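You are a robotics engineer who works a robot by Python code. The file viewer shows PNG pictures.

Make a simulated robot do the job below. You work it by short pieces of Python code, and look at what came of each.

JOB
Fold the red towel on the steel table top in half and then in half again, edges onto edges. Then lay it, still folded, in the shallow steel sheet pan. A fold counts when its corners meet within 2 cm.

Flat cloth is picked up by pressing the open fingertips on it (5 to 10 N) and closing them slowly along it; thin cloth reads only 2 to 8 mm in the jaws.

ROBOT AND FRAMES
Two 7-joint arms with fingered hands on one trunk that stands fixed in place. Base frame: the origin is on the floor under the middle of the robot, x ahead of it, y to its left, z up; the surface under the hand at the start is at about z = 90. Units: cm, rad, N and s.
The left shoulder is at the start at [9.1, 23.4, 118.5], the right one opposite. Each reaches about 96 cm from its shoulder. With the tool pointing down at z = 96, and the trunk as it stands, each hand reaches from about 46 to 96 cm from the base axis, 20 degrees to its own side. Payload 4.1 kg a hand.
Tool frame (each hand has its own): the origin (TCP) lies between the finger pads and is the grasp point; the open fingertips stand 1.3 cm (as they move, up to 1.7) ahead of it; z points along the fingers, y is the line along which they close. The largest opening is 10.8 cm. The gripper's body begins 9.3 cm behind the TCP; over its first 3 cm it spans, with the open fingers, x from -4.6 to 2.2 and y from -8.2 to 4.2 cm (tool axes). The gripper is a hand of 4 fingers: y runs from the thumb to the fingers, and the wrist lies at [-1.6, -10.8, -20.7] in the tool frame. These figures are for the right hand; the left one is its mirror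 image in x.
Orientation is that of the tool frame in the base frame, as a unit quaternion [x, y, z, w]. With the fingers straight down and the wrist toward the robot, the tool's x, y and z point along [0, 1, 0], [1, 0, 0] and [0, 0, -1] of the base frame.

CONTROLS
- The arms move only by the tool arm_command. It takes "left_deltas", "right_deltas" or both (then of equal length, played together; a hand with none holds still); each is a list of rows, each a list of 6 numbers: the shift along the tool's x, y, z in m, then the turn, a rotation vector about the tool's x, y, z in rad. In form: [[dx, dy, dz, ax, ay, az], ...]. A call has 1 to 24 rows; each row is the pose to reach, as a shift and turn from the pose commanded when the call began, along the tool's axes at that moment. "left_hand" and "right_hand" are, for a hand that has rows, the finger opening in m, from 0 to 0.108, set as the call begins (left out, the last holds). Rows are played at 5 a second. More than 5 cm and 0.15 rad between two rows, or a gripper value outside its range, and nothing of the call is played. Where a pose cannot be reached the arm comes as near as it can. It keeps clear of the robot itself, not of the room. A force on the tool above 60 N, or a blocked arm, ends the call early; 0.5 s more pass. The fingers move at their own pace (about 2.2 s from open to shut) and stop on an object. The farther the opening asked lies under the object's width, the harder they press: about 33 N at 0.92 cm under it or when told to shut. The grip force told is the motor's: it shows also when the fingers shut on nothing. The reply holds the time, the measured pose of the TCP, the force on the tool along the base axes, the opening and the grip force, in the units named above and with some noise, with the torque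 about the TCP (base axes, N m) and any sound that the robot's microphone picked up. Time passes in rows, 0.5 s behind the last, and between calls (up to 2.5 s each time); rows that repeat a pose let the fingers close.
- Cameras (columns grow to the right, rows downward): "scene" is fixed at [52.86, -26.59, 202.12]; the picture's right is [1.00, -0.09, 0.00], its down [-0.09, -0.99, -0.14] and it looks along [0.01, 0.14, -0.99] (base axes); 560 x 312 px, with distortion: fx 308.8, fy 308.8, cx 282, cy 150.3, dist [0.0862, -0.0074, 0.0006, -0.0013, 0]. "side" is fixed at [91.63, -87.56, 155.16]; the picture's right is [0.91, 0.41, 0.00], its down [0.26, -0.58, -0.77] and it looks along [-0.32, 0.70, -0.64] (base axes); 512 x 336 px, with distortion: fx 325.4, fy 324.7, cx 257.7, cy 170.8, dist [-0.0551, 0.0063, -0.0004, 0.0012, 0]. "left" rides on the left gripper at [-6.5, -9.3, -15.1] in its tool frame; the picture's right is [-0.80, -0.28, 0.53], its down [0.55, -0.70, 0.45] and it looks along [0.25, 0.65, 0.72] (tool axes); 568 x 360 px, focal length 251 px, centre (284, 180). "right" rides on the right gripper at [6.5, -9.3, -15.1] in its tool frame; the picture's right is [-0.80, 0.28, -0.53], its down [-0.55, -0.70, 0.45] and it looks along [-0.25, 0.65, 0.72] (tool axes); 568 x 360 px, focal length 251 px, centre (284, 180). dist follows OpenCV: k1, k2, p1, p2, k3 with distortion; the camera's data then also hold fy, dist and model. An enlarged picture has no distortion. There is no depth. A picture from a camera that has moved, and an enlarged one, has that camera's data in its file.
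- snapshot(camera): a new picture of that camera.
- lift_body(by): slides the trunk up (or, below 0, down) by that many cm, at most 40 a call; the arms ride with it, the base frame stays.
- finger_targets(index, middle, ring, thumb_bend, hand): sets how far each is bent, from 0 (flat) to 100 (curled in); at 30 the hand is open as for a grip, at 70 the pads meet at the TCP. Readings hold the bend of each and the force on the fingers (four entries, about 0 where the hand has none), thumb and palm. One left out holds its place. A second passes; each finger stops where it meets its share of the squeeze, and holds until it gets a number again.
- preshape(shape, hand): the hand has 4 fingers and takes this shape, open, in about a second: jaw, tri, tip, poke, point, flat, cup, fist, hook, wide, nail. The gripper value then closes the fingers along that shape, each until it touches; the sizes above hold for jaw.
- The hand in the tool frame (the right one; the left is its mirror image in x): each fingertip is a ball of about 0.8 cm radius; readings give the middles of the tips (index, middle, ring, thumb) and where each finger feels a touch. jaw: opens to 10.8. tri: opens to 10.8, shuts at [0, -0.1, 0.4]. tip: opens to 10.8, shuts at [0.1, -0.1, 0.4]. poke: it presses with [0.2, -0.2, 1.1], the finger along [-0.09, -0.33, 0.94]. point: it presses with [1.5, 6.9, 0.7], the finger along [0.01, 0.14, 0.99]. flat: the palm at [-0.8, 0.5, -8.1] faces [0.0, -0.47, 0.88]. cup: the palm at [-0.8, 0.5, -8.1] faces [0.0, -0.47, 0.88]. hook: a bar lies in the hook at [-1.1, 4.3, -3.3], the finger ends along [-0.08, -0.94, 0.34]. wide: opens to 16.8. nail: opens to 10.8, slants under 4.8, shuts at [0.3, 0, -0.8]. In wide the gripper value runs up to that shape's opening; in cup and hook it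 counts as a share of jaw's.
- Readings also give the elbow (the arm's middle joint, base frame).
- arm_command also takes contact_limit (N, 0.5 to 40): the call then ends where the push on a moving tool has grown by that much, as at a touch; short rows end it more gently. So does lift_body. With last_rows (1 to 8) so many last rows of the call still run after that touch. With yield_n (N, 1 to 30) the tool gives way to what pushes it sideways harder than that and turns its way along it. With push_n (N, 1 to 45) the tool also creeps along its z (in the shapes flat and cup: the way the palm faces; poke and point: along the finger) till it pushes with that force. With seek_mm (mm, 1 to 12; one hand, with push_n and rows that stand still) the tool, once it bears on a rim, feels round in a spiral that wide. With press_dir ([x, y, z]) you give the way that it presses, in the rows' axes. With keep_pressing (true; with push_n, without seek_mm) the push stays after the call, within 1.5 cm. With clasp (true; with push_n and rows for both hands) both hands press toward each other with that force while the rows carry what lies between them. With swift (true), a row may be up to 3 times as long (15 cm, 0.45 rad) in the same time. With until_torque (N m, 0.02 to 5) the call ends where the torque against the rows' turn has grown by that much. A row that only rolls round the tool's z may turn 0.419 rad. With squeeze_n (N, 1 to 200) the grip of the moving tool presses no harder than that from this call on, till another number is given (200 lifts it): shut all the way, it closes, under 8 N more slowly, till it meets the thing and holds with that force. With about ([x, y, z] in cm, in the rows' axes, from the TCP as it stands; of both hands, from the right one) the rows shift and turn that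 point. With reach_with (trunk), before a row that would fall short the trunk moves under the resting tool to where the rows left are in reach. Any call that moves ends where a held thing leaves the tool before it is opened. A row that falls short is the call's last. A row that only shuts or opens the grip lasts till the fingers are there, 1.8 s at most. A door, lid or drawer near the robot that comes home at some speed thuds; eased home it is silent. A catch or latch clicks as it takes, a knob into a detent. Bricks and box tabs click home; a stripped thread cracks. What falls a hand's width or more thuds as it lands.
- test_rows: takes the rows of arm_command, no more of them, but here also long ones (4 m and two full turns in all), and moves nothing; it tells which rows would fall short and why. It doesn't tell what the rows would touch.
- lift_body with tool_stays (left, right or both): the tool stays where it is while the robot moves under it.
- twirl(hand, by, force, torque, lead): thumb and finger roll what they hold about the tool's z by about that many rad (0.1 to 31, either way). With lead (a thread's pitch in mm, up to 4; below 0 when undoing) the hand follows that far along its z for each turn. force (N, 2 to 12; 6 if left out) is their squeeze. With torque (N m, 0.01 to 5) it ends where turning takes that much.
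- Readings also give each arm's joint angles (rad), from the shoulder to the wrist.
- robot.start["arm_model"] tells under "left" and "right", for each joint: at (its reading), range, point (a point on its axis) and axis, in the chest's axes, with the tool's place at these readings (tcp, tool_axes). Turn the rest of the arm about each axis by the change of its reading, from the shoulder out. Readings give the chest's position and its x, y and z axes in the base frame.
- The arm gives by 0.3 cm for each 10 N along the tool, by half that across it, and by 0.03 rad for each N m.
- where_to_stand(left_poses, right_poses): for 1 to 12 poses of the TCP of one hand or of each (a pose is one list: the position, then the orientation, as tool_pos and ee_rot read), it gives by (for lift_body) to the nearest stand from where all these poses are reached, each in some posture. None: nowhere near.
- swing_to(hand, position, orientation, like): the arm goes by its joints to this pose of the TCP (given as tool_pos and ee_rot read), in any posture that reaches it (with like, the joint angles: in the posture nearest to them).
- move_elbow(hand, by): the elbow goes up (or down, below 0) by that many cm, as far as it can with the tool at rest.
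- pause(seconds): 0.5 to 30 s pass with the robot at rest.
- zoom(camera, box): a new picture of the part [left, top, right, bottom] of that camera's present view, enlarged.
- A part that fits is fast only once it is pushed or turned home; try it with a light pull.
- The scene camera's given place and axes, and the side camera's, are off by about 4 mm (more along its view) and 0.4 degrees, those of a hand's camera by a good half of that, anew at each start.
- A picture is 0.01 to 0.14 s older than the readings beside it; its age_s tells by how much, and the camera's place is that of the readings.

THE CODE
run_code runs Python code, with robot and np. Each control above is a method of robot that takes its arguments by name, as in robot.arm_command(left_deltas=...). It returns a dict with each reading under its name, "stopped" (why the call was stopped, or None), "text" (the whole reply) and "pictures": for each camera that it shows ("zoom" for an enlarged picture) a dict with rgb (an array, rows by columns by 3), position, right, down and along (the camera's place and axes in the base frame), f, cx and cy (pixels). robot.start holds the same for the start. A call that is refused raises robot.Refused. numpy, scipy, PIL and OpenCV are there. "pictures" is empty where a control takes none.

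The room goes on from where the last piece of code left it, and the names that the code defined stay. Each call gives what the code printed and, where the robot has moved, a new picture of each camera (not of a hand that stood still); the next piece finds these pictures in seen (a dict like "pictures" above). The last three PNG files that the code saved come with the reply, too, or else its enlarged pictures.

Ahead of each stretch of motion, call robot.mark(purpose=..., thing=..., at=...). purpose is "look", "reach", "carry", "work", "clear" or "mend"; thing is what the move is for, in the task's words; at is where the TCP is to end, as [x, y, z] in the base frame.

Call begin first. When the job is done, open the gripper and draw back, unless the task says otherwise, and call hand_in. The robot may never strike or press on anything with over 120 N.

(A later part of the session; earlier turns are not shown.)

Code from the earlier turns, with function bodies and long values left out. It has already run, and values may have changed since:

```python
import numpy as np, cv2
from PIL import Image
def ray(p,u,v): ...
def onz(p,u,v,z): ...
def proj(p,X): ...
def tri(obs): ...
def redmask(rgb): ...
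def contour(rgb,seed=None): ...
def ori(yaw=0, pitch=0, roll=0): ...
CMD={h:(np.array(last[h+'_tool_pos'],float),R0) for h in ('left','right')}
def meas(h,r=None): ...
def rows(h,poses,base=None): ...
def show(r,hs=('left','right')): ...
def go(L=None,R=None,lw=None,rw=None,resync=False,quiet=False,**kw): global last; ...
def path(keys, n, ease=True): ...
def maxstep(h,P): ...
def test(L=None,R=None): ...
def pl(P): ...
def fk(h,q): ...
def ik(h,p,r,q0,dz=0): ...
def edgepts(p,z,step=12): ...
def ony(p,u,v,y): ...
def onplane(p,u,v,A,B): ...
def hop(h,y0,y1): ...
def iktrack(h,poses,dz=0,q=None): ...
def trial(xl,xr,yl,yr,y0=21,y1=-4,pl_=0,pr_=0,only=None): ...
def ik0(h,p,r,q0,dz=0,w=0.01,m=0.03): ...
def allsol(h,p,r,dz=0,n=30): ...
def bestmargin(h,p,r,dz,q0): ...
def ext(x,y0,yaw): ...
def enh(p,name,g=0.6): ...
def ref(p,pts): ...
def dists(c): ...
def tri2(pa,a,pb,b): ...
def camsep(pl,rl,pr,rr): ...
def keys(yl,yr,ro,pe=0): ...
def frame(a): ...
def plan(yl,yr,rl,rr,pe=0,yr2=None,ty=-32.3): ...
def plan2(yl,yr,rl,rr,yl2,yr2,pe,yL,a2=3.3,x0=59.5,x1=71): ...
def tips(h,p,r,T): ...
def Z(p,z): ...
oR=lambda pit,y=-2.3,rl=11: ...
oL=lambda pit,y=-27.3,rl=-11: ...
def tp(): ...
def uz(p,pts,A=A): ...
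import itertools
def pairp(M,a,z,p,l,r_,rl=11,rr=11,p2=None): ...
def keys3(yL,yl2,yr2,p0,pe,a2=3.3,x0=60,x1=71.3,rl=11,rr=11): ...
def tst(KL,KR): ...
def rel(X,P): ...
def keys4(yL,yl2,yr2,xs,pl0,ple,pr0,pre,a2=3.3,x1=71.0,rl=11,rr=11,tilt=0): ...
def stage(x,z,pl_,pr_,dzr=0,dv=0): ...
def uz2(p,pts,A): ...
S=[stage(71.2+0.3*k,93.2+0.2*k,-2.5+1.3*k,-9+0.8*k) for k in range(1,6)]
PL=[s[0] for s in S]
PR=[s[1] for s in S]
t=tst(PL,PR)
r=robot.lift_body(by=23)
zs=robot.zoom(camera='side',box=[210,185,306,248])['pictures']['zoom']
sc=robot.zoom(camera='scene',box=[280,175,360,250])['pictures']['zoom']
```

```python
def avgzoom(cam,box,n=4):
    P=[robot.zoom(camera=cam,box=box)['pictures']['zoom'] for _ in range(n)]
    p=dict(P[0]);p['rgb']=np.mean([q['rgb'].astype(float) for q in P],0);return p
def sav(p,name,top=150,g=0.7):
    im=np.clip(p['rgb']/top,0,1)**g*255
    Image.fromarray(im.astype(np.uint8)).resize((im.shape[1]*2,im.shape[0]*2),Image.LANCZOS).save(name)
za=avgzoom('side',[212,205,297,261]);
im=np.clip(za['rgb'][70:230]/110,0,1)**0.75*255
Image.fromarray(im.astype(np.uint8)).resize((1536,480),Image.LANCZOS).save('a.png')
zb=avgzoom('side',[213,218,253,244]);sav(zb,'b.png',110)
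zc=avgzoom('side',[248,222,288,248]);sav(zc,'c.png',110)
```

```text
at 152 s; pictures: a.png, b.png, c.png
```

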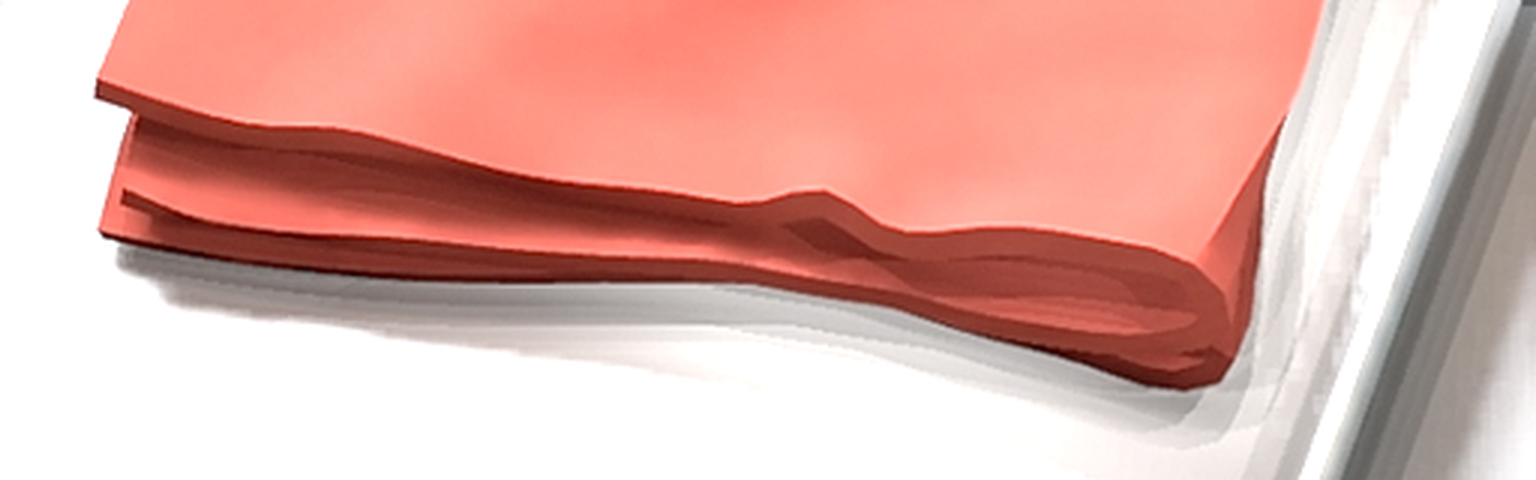

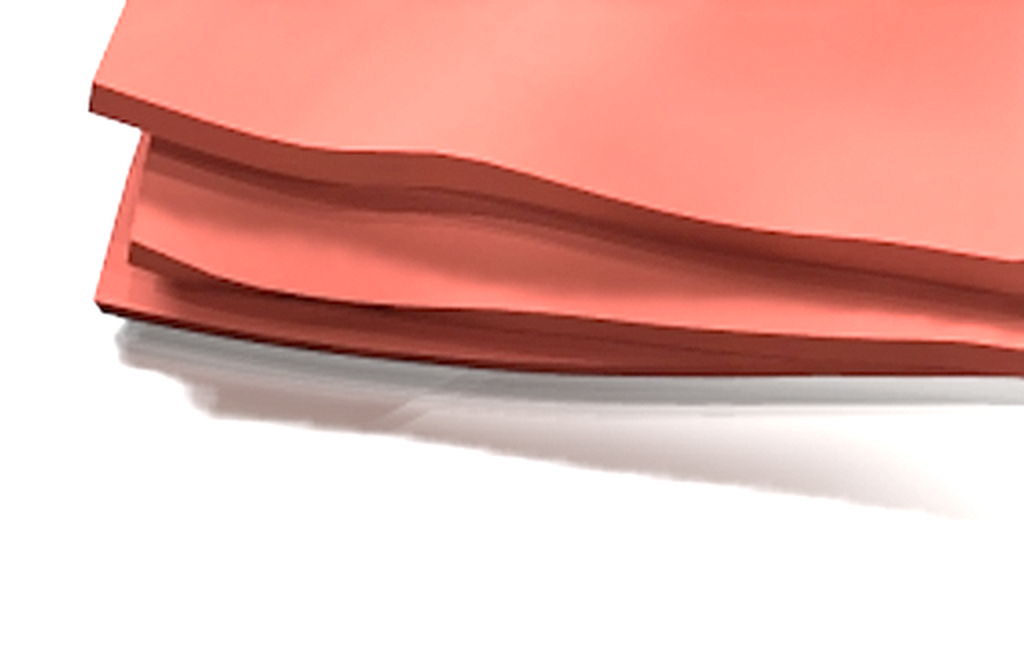

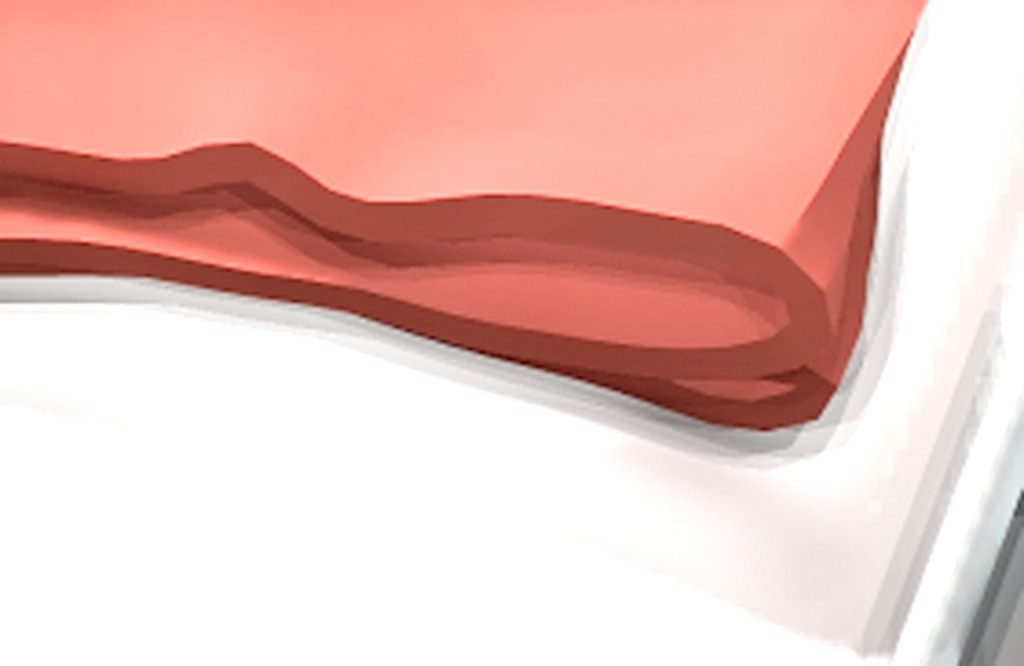

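```python
zl=avgzoom('left',[370,222,540,330]);sav(zl,'a.png',170,0.7)
zr=avgzoom('right',[130,225,300,333]);sav(zr,'b.png',170,0.7)
sc=avgzoom('scene',[298,210,368,249]);sav(sc,'c.png',220,0.8)
```

```text
at 152 s; pictures: a.png, b.png, c.png
```

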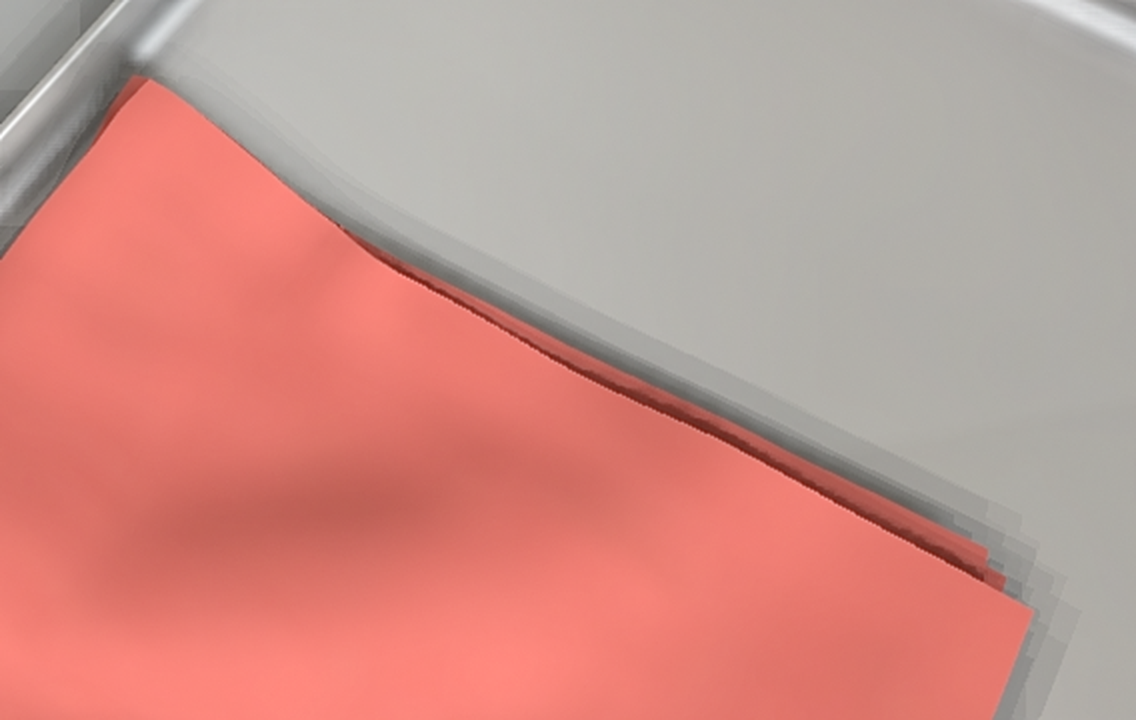

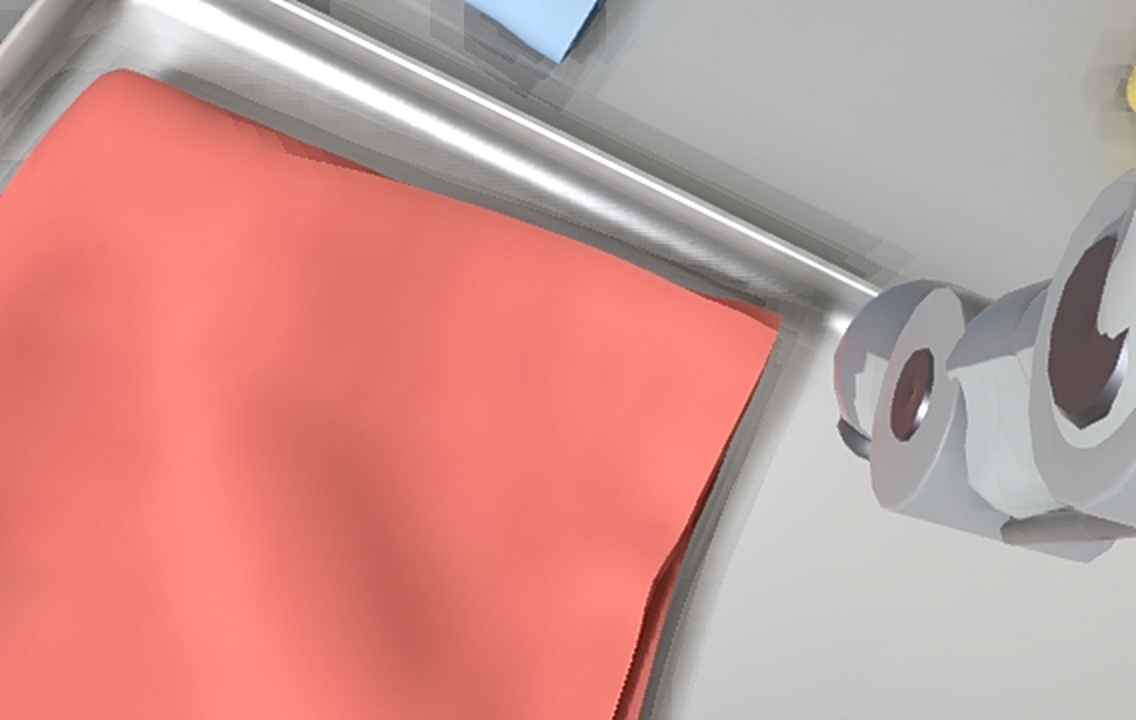

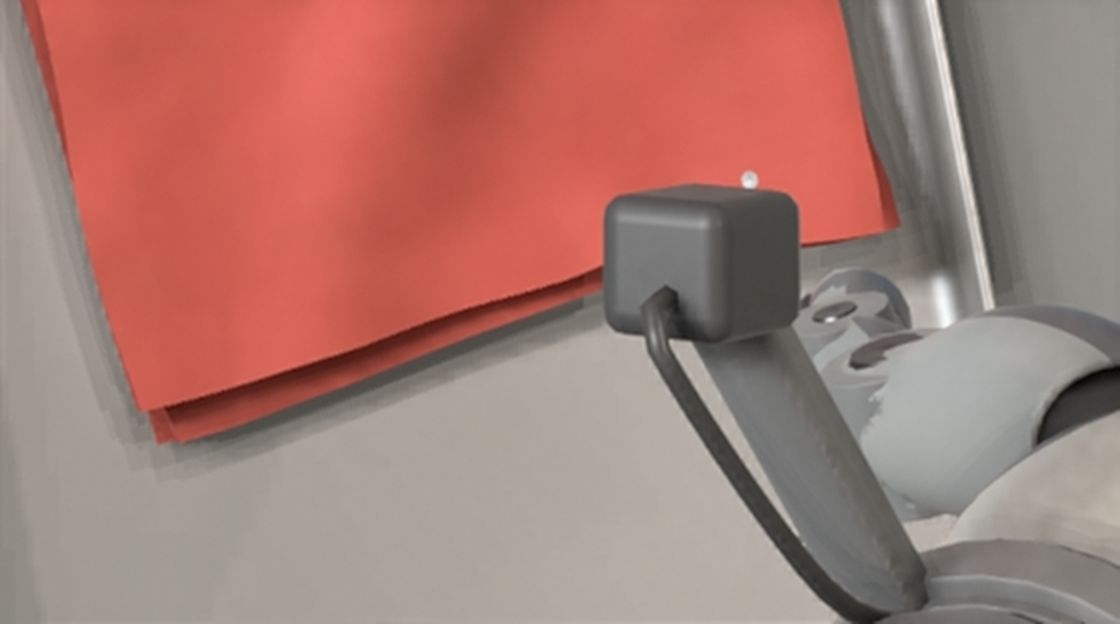

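```python
C={}
for n,a,b,c in (('top',(94,83),(1033,611),(139,413)),('2nd',(131,241),(987,548),(181,442)),('3rd',(95,301),(1004,576),(157,443))):
    X,e=tri2(zb,a,zl,b);Y,e2=tri2(zb,a,sc,c);C[n]=X;print(n,np.round(X,2),e,np.round(Y,2),e2)
print('upper nose',tri2(zc,(828,310),zl,(150,80)),tri2(zc,(828,310),zr,(777,335)))
print('lower nose',tri2(zc,(836,390),zl,(133,75)),tri2(zc,(836,390),zr,(781,318)))
print('kink',tri2(zc,(250,144),zr,(653,582)),tri2(zc,(250,144),zl,(385,263)))
# pan floor height from the far-left inner corner of the rim
ps=robot.snapshot(camera='scene')['pictures']['scene']
zz=robot.zoom(camera='scene',box=[270,160,390,285])['pictures']['zoom'];enh(zz,'a.png',0.8)
```

```text
top [ 59.69 -41.59  93.05] [0.19, 0.19] [ 59.64 -41.04  92.59] [0.46, 0.46]
2nd [ 60.54 -42.46  92.  ] [0.22, 0.22] [ 60.51 -41.89  91.52] [0.51, 0.51]
3rd [ 60.11 -42.59  91.02] [0.22, 0.22] [ 60.07 -42.    90.5 ] [0.51, 0.51]
upper nose (array([ 75.91, -39.25,  93.59]), [0.05, 0.05]) (array([ 75.63, -39.25,  93.37]), [0.23, 0.23])
lower nose (array([ 76.32, -39.42,  92.86]), [0.27, 0.27]) (array([ 76.02, -39.34,  92.55]), [0.01, 0.01])
kink (array([ 69.87, -39.43,  93.24]), [0.05, 0.05]) (array([ 70.01, -39.36,  93.25]), [0.12, 0.12])
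at 152 s; pictures: a.png
```

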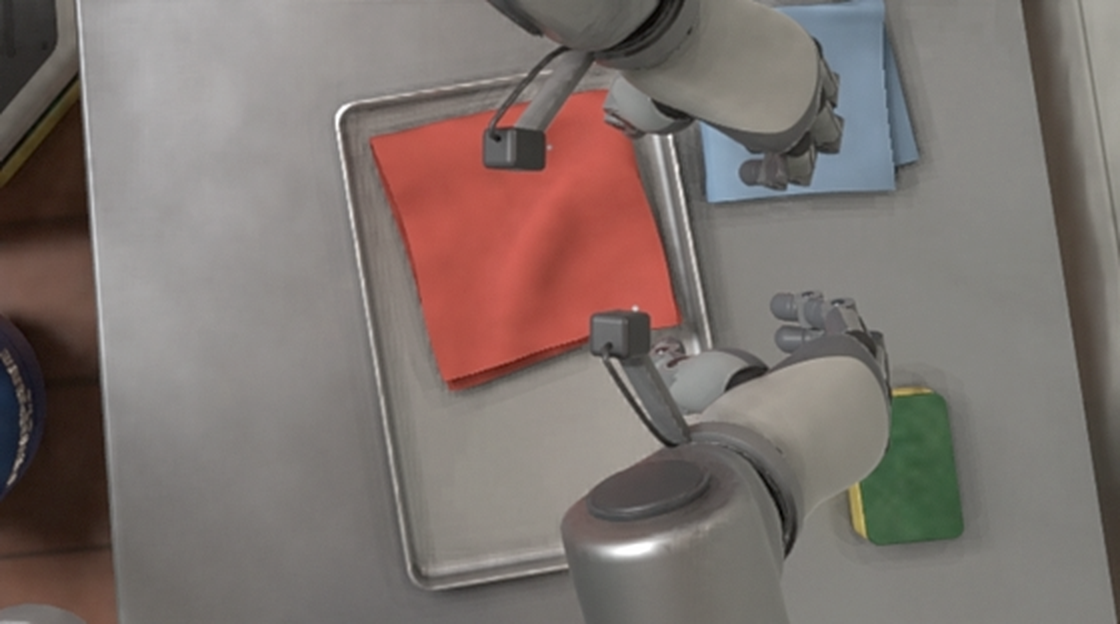

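```python
import cv2
from scipy.ndimage import map_coordinates,gaussian_filter
cams=[avgzoom('side',[208,172,308,238]),avgzoom('scene',[280,175,360,245]),avgzoom('left',[320,225,540,360]),avgzoom('right',[50,225,270,360])]
xs=np.arange(60,74,0.15);ys=np.arange(-39,-25,0.15);Xg,Yg=np.meshgrid(xs,ys)
def samp(p,z,off=(0,0)):
    X=np.stack([Xg+off[0],Yg+off[1],np.full_like(Xg,z)],-1)-np.array(p['position'])
    a=X@np.array(p['along']);uu=p['cx']+p['f']*(X@np.array(p['right']))/a;vv=p['cy']+p['f']*(X@np.array(p['down']))/a
    return np.log(map_coordinates(gaussian_filter(p['rgb'][...,0],2),[vv,uu],order=1,mode='nearest')+1)
sel=(np.abs(Xg-67.5)<3.5)&(np.abs(Yg+32.5)<3.5)
for z in np.arange(92,95.6,0.5):
    a=samp(cams[0],z);b=samp(cams[2],z);c=samp(cams[3],z)
    print(z,round(np.corrcoef(a[sel],b[sel])[0,1],3),round(np.corrcoef(a[sel],c[sel])[0,1],3))
s0=robot.start['pictures']['scene']['rgb'];s1=robot.snapshot(camera='scene')['pictures']['scene']['rgb']
d0=robot.start['pictures']['side']['rgb'];d1=robot.snapshot(camera='side')['pictures']['side']['rgb']
Image.fromarray(np.hstack([s0,s1])).save('a.png');Image.fromarray(np.hstack([d0,d1])).save('b.png')
Image.fromarray(((d0.astype(float)+d1)/2).astype(np.uint8)).resize((1024,672),Image.LANCZOS).save('c.png')
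```

```text
92.0 0.318 0.691
92.5 0.679 0.904
93.0 0.912 0.98
93.5 0.932 0.891
94.0 0.732 0.662
94.5 0.394 0.362
95.0 0.022 0.049
95.5 -0.302 -0.24
at 152 s; pictures: a.png, b.png, c.png
```

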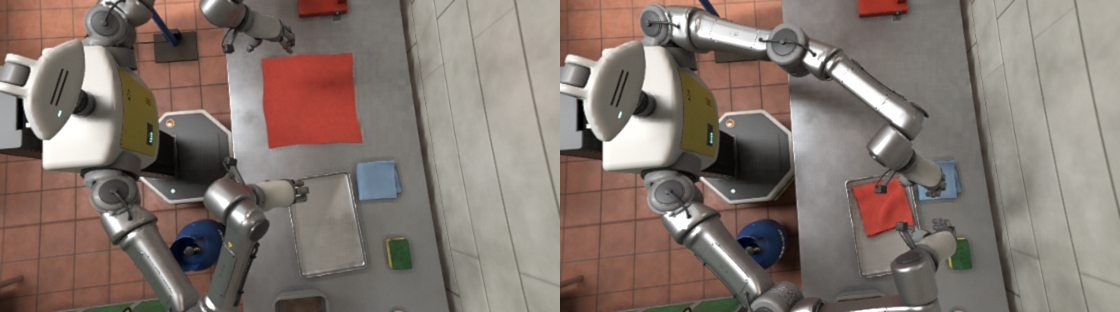

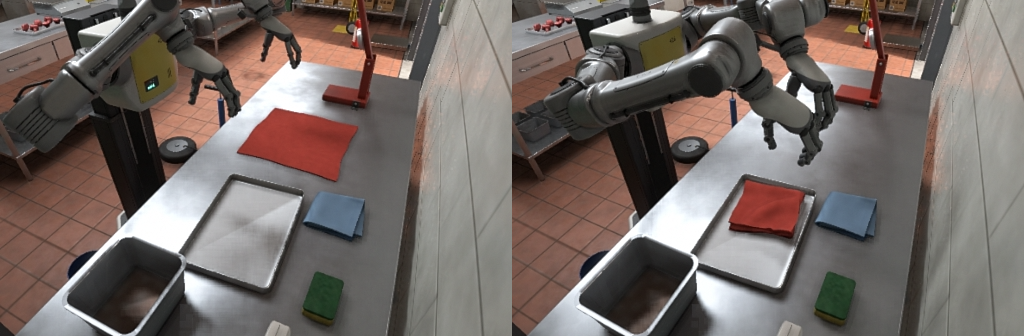

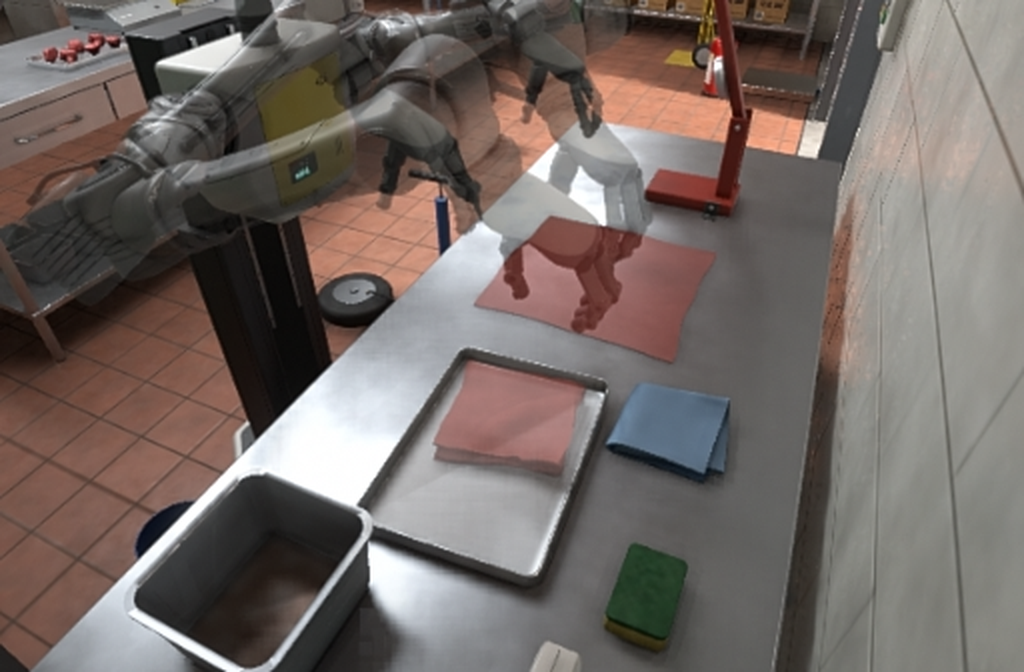

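```python
p0=robot.start['pictures']['scene'];q0=robot.start['pictures']['side']
def up(p,box,k,name):
    im=Image.fromarray(p['rgb']).crop(box);im.resize((im.width*k,im.height*k),Image.BICUBIC).save(name)
up(p0,(250,45,375,160),8,'a.png')
sc2=avgzoom('scene',[283,172,343,206]);sav(sc2,'b.png',220,0.8)
zs2=avgzoom('side',[216,170,266,203]);sav(zs2,'c.png',170,0.7)
print([ (k,np.round(v_['position'],1)) for k,v_ in robot.start['pictures'].items()])
```

```text
[('scene', array([ 52.9, -26.6, 202.1])), ('right', array([ 42.5, -18.9, 131.5])), ('left', array([ 43.5,  10.3, 127.7])), ('side', array([ 91.6, -87.6, 155.2]))]
at 152 s; pictures: a.png, b.png, c.png
```

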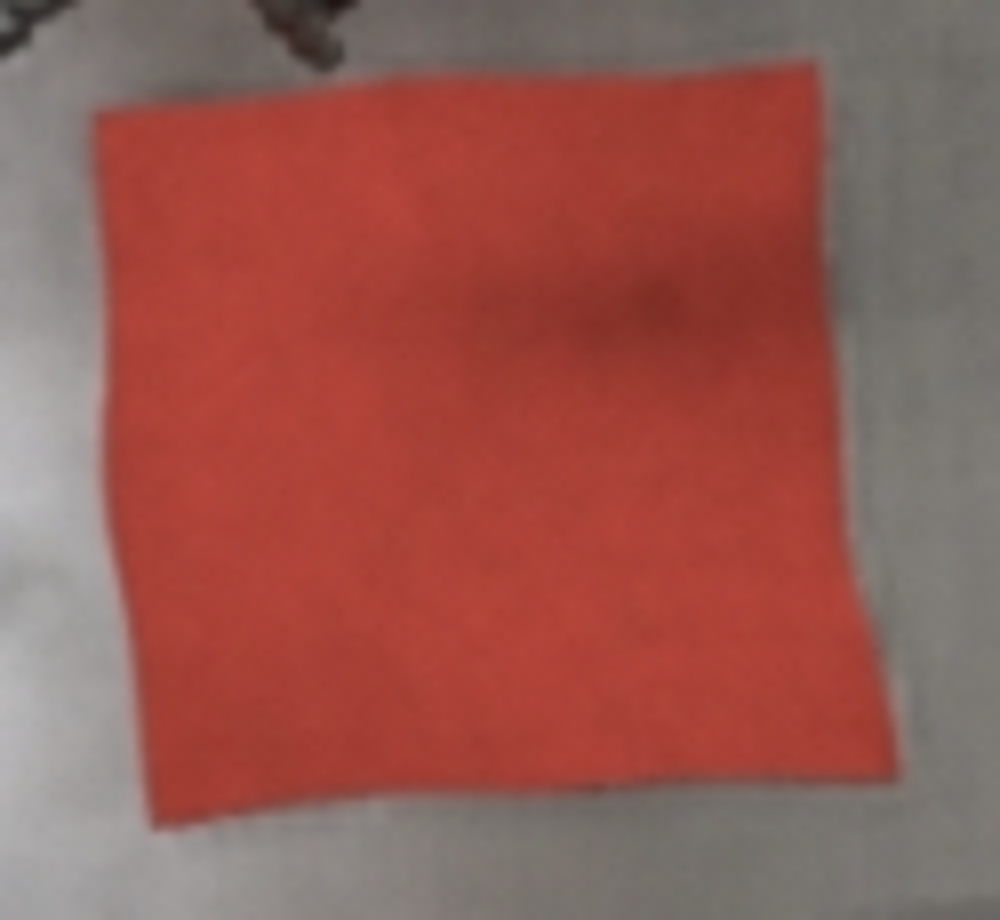

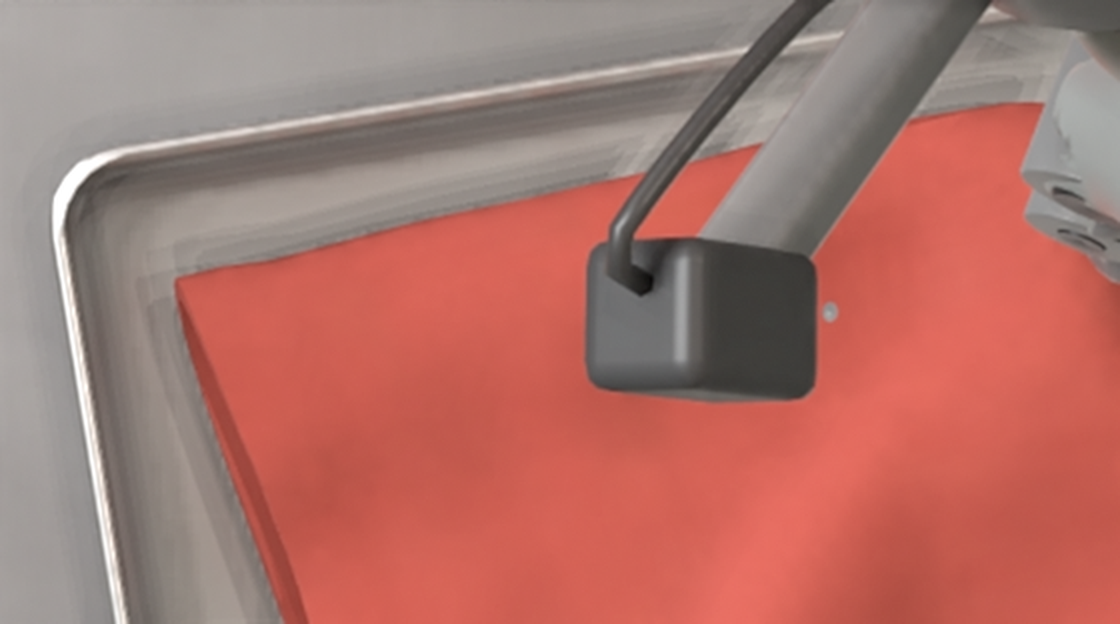

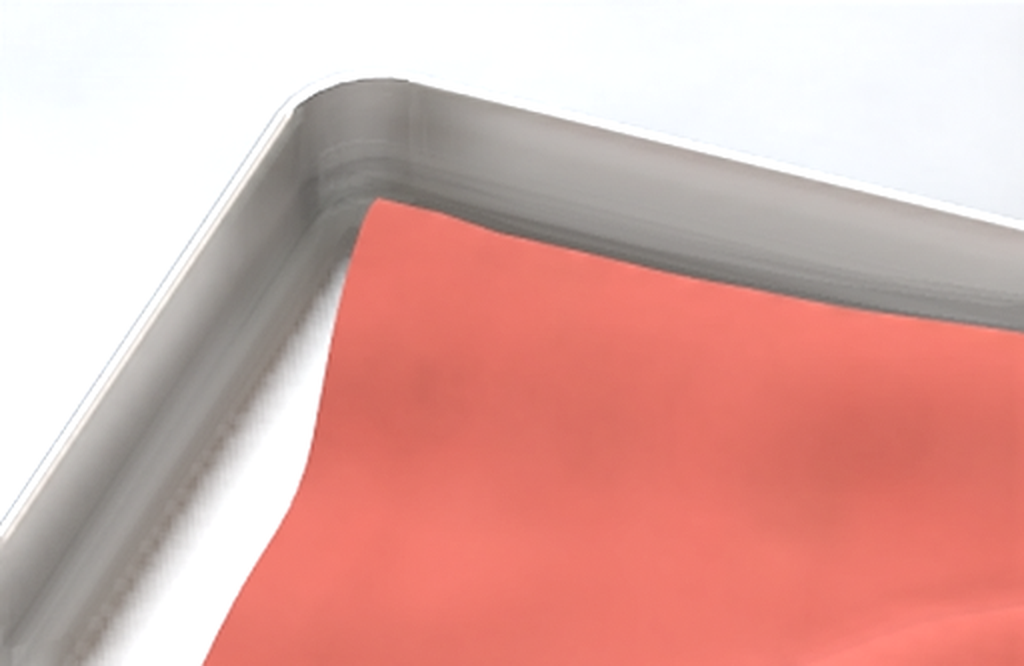

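```python
def s0pt(a,b): return onz(p0,250+a/8-0.5,45+b/8-0.5,90.5)
edges={'near':[(93,113),(106,300),(101,470),(128,610),(150,832)],'far':[(820,60),(826,300),(847,540),(880,650),(903,781)],'left':[(93,113),(260,96),(400,72),(650,76),(820,60)],'right':[(150,832),(300,802),(420,793),(560,793),(720,779),(903,781)]}
for k,pts in edges.items():
    P=np.array([s0pt(*p) for p in pts]);print(k,round(np.linalg.norm(np.diff(P,axis=0),axis=1).sum(),2),np.round(P[[0,-1],:2],1).tolist())
F=onz(sc2,176/2,280/2,91.6);NLs=onz(sc,139/2,413/2,93.05);FRs=onz(sc,157/2,443/2,91.0);FLs=onz(sc,181/2,442/2,92.0)
print(F,NLs,FRs,FLs,[round(np.linalg.norm((X-F)[:2]),2) for X in (NLs,FLs,FRs)])
print(tri2(sc2,(180,282),zs2,(379,199)))
```

```text
near 34.66 [[49.8, 25.4], [49.4, -9.2]]
far 34.85 [[84.3, 24.7], [83.9, -10.0]]
left 34.6 [[49.8, 25.4], [84.3, 24.7]]
right 34.55 [[49.4, -9.2], [83.9, -10.0]]
[ 56.68 -23.97  91.6 ] [ 60.   -40.72  93.05] [ 60.45 -41.65  91.  ] [ 60.9  -41.54  92.  ] [np.float64(17.07), np.float64(18.07), np.float64(18.08)]
(array([ 56.23, -24.34,  92.07]), [0.6, 0.6])
at 152 s; pictures: none, as the robot has not moved
```

```python
def camview(h,p,r,X):
    s=1 if h=='right' else -1
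    c=np.array(p)+r.apply([6.5*s,-9.3,-15.1])
    ax={'right':([-0.80,0.28,-0.53],[-0.55,-0.70,0.45],[-0.25,0.65,0.72]),'left':([-0.80,-0.28,0.53],[0.55,-0.70,0.45],[0.25,0.65,0.72])}[h]
    R_,D_,A_=[r.apply(a) for a in ax];d=np.array(X)-c
    return np.round(c,1),np.round([284+251*d@R_/(d@A_),180+251*d@D_/(d@A_)]),round(np.degrees(np.arctan2(-d[2],np.hypot(d[0],d[1]))),1),round(np.linalg.norm(d),1)
T=[60.3,-41.2,90.5]
for p,y,pi in (((47,-45,110),-10,25),((47,-45,110),-15,35),((45,-44,109),-15,35),((47,-42,109),-20,30)):
    P=path([CMD['right'],(np.array(p,float),ori(y,pi,0))],12)
    print(p,y,pi,camview('right',p,ori(y,pi,0),T),robot.test_rows(right_deltas=rows('right',P))['text'].split('\n')[0][:200])
for p,y,pi in (((50,0,112),-30,20),((52,8,114),-25,20),((48,-5,112),-35,25)):
    P=path([CMD['left'],(np.array(p,float),ori(y,pi,0))],12)
    print(p,y,pi,camview('left',p,ori(y,pi,0),T),robot.test_rows(left_deltas=rows('left',P))['text'].split('\n')[0][:200])
print(robot.start['right_tool_pos'],robot.start['left_tool_pos'],robot.start['right_elbow'])
```

```text
(47, -45, 110) -10 25 (array([ 33.5, -36. , 119.8]), array([168., 242.]), np.float64(47.0), np.float64(40.0)) every row is in reach
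(47, -45, 110) -15 35 (array([ 33. , -34.5, 117. ]), array([141., 267.]), np.float64(43.3), np.float64(38.7)) right hand would fall short: row 12 (row 12: joint 4 at its end (1 is at the shoulder); short by 0.6 cm and 0.017 rad; another posture of the arm reaches the last pose; with reach_with the robot looks
(45, -44, 109) -15 35 (array([ 31. , -33.5, 116. ]), array([155., 254.]), np.float64(40.1), np.float64(39.7)) right hand would fall short: row 11, 12 (row 11: joint 4 at its end (1 is at the shoulder); short by 1.1 cm and 0.035 rad; another posture of the arm reaches the last pose; with reach_with the robot l
(47, -42, 109) -20 30 (array([ 34.6, -30.6, 117.4]), array([167., 254.]), np.float64(44.0), np.float64(38.7)) right hand would fall short: row 12 (row 12: joint 4 at its end (1 is at the shoulder); short by 0.9 cm and 0.017 rad; another posture of the arm reaches the last pose; with reach_with the robot looks
(50, 0, 112) -30 20 (array([ 34.7,   1.3, 123. ]), array([475., 106.]), np.float64(33.2), np.float64(59.3)) every row is in reach
(52, 8, 114) -25 20 (array([ 36.7,   8. , 125. ]), array([544.,  79.]), np.float64(32.3), np.float64(64.6)) every row is in reach
(48, -5, 112) -35 25 (array([ 32.1,  -1.8, 121.8]), array([440., 143.]), np.float64(32.9), np.float64(57.6)) every row is in reach
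[51.89, -25.3, 116.39] [52.93, 16.88, 112.61] [30.25, -55.18, 123.64]
at 152 s; pictures: scene, side
```

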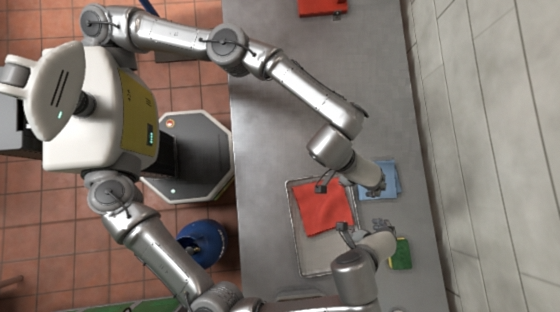

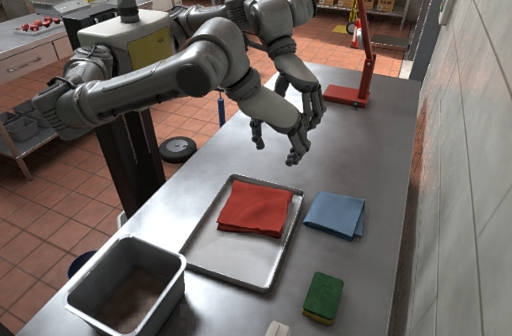

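```python
eR=(np.array([47,-45,110.]),ori(-10,25,0));eL=(np.array([50,0,112.]),ori(-30,20,0))
PR=path([CMD['right'],(np.array([58,-41,115.]),ori(-3,11,5)),eR],16);PL=path([CMD['left'],(np.array([61,-13,116.]),ori(-24,12,-6)),eL],16)
t=tst(PL,PR);print(t,maxstep('left',PL),maxstep('right',PR),min(camsep(a[0],a[1],b[0],b[1]) for a,b in zip(PL,PR)))
if t.startswith('every'):
    robot.mark(purpose='clear',thing='folded red towel in the sheet pan: draw both hands back',at=[47,-45,110])
    r=go(L=PL,R=PR,lw=9,rw=9)
    c=proj(r['pictures']['right'],T);zr=avgzoom('right',[int(c[0]-48),int(c[1]-36),int(c[0]+47),int(c[1]+24)]);sav(zr,'a.png',150,0.7)
    c=proj(r['pictures']['left'],T);zl=avgzoom('left',[int(c[0]-48),int(c[1]-25),int(c[0]+47),int(c[1]+35)]);sav(zl,'b.png',150,0.7)
```

```text
every row is in reach (np.float64(3.037062597009746), 0.03273219940185988) (np.float64(2.420611721025229), 0.05514880278647254) 9.140124202296903
t 156.2 stopped None
left [49.86, 0.12, 111.95] [0.853, 0.491, 0.087, 0.153] F [-0.2, 0.9, -0.4] w 8.95 gf 0.0 ff [0.0, 0.0, 0.0, 0.0, 0.0, 0.1] elb [37.57, 42.39, 136.99]
   tips [[-0.81, 5.23, 0.41], [1.07, 5.32, 0.44], [2.76, 5.26, -0.02], [0.62, -5.37, 0.34]] q [1.918, 1.04, -1.374, 2.292, -2.11, 1.08, -1.7]
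right [46.86, -44.99, 110.08] [0.747, 0.629, 0.138, 0.165] F [-0.6, -0.9, -0.3] w 8.98 gf 0.1 ff [0.0, 0.0, 0.1, 0.0, 0.0, 0.0] elb [-0.36, -56.47, 135.4]
   tips [[0.75, 5.31, 0.43], [-0.88, 5.19, 0.39], [-2.79, 5.36, -0.03], [-0.59, -5.21, 0.28]] q [1.049, 2.251, -1.018, 2.363, -2.14, 0.613, -1.913]
Traceback (most recent call last):
  File "code125", line 7, in <module>
    c=proj(r['pictures']['right'],T);zr=avgzoom('right',[int(c[0]-48),int(c[1]-36),int(c[0]+47),int(c[1]+24)]);sav(zr,'a.png',150,0.7)
           ~~~~~~~~~~~~~^^^^^^^^^
KeyError: 'right'
at 156 s; pictures: scene, right, left, side
```

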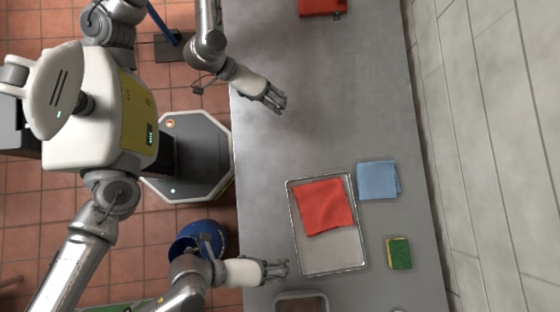

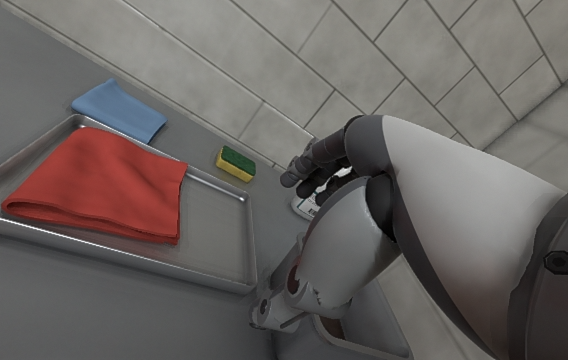

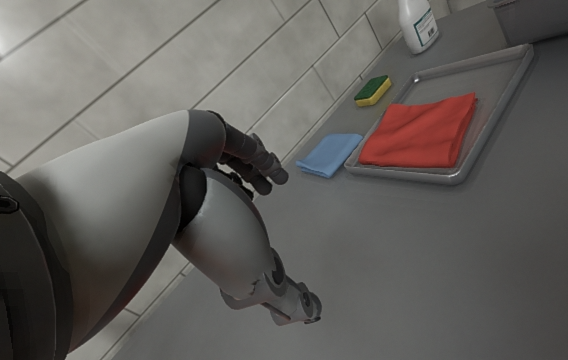

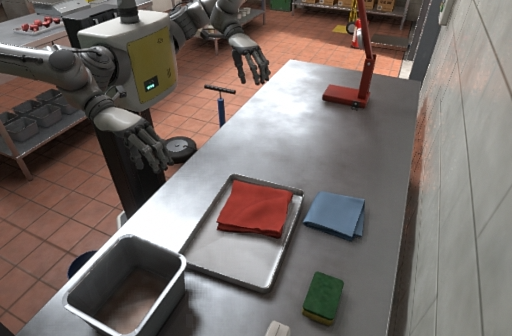

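```python
zr=avgzoom('right',[105,200,200,260]);sav(zr,'a.png',130,0.7)
zr2=avgzoom('right',[0,150,200,277]);sav(zr2,'b.png',130,0.7)
zl=avgzoom('left',[415,80,510,140]);sav(zl,'c.png',150,0.7)
```

```text
at 156 s; pictures: a.png, b.png, c.png
```

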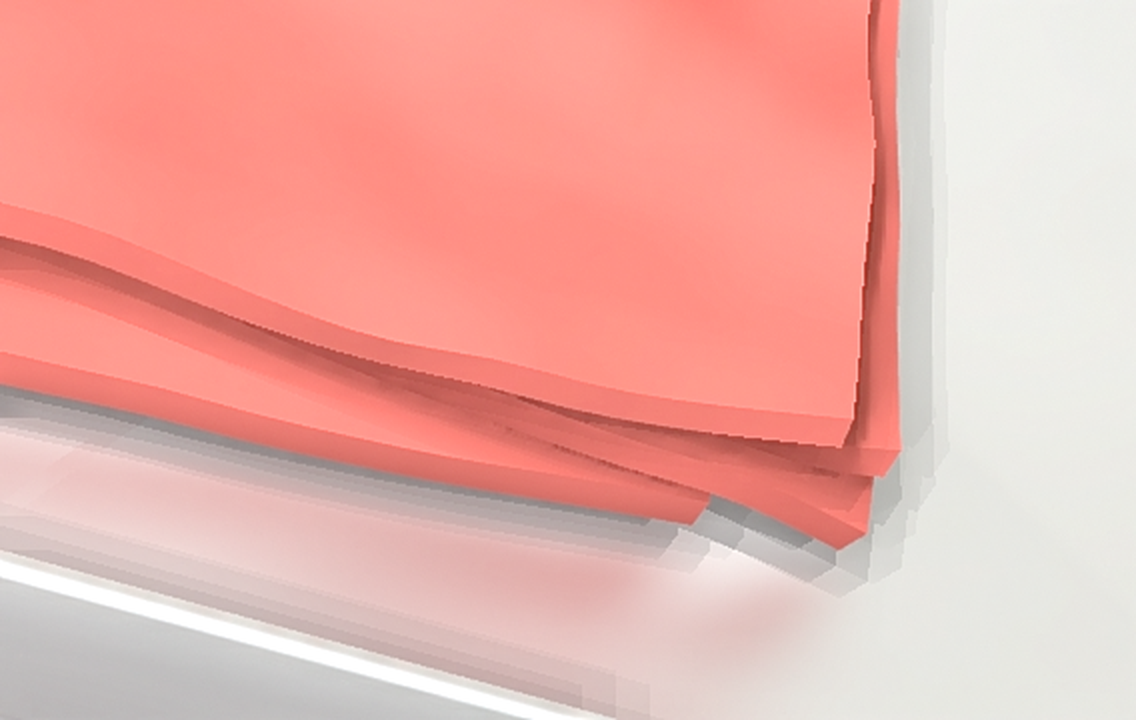

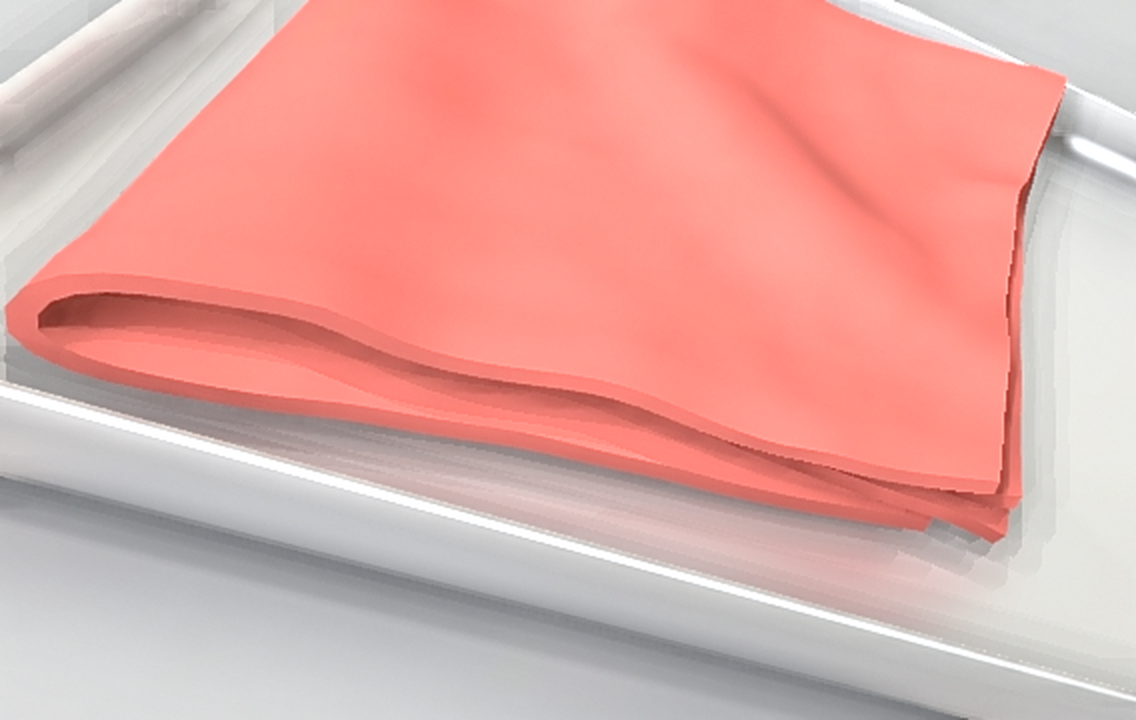

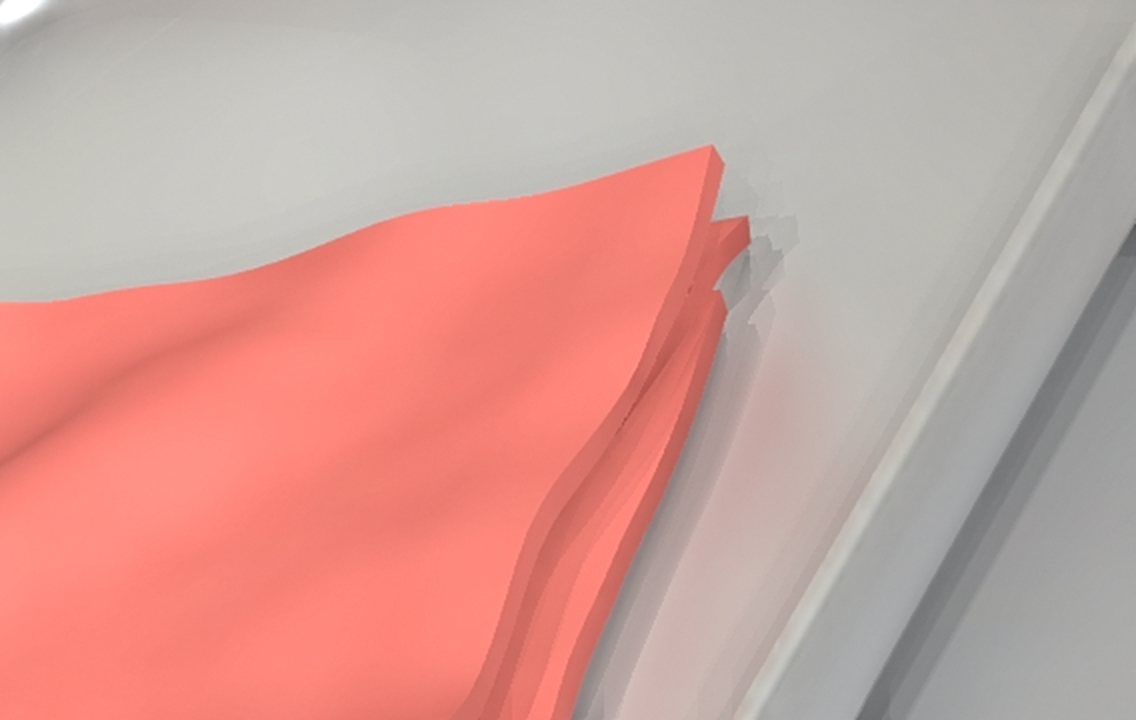

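```python
Rpx={'NR':((709,496),(693,525)),'FR':((866,531),(840,549)),'FL':((900,450),(882,477)),'NL':((855,418),(842,446))}
Lpx={'NR':((718,290),(727,311)),'FR':((747,216),(750,241)),'NL':((712,145),(724,164))}
K={}
for n in Lpx:
    a,e=tri2(zr,Rpx[n][0],zl,Lpx[n][0]);b,e2=tri2(zr,Rpx[n][1],zl,Lpx[n][1]);K[n]=(a+b)/2;print(n,np.round(a,2),np.round(b,2),e,e2)
Spx={'NL':((94,83),(89,110)),'FL':((131,241),(128,262)),'FR':((95,301),(103,312))}
K2={}
for n in Spx:
    a,e=tri2(zr,Rpx[n][0],zb,Spx[n][0]);b,e2=tri2(zr,Rpx[n][1],zb,Spx[n][1]);K2[n]=(a+b)/2;print('side',n,np.round(a,2),np.round(b,2),e,e2)
off=np.mean([K[n]-K2[n] for n in ('NL','FR')],0);K['FL']=K2['FL']+off;print(off)
for a,b in itertools.combinations(K,2):
    d=K[a]-K[b];print(a,b,np.round(d,2),'xy',round(np.hypot(*d[:2]),2),'3d',round(np.linalg.norm(d),2))
```

```text
NR [ 59.78 -40.7   90.88] [ 59.74 -40.73  90.44] [0.16, 0.16] [0.19, 0.19]
FR [ 60.17 -42.52  90.84] [ 60.14 -42.38  90.46] [0.17, 0.17] [0.19, 0.19]
NL [ 59.78 -41.55  92.86] [ 59.72 -41.6   92.46] [0.17, 0.17] [0.18, 0.18]
side NL [ 59.45 -41.52  92.94] [ 59.37 -41.57  92.55] [0.03, 0.03] [0.03, 0.03]
side FL [ 60.27 -42.36  91.86] [ 60.18 -42.34  91.46] [0.05, 0.05] [0.03, 0.03]
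side FR [ 59.85 -42.5   90.89] [ 59.81 -42.35  90.52] [0.05, 0.05] [0.03, 0.03]
[ 0.33 -0.03 -0.07]
NR FR [-0.39  1.74  0.01] xy 1.78 3d 1.78
NR NL [ 0.01  0.86 -2.  ] xy 0.86 3d 2.18
NR FL [-0.79  1.67 -0.93] xy 1.85 3d 2.07
FR NL [ 0.4  -0.87 -2.02] xy 0.96 3d 2.23
FR FL [-0.4  -0.07 -0.94] xy 0.41 3d 1.03
NL FL [-0.81  0.8   1.07] xy 1.14 3d 1.56
at 156 s; pictures: none, as the robot has not moved
```

Request:
hand_in()

```text
Handed in.
```

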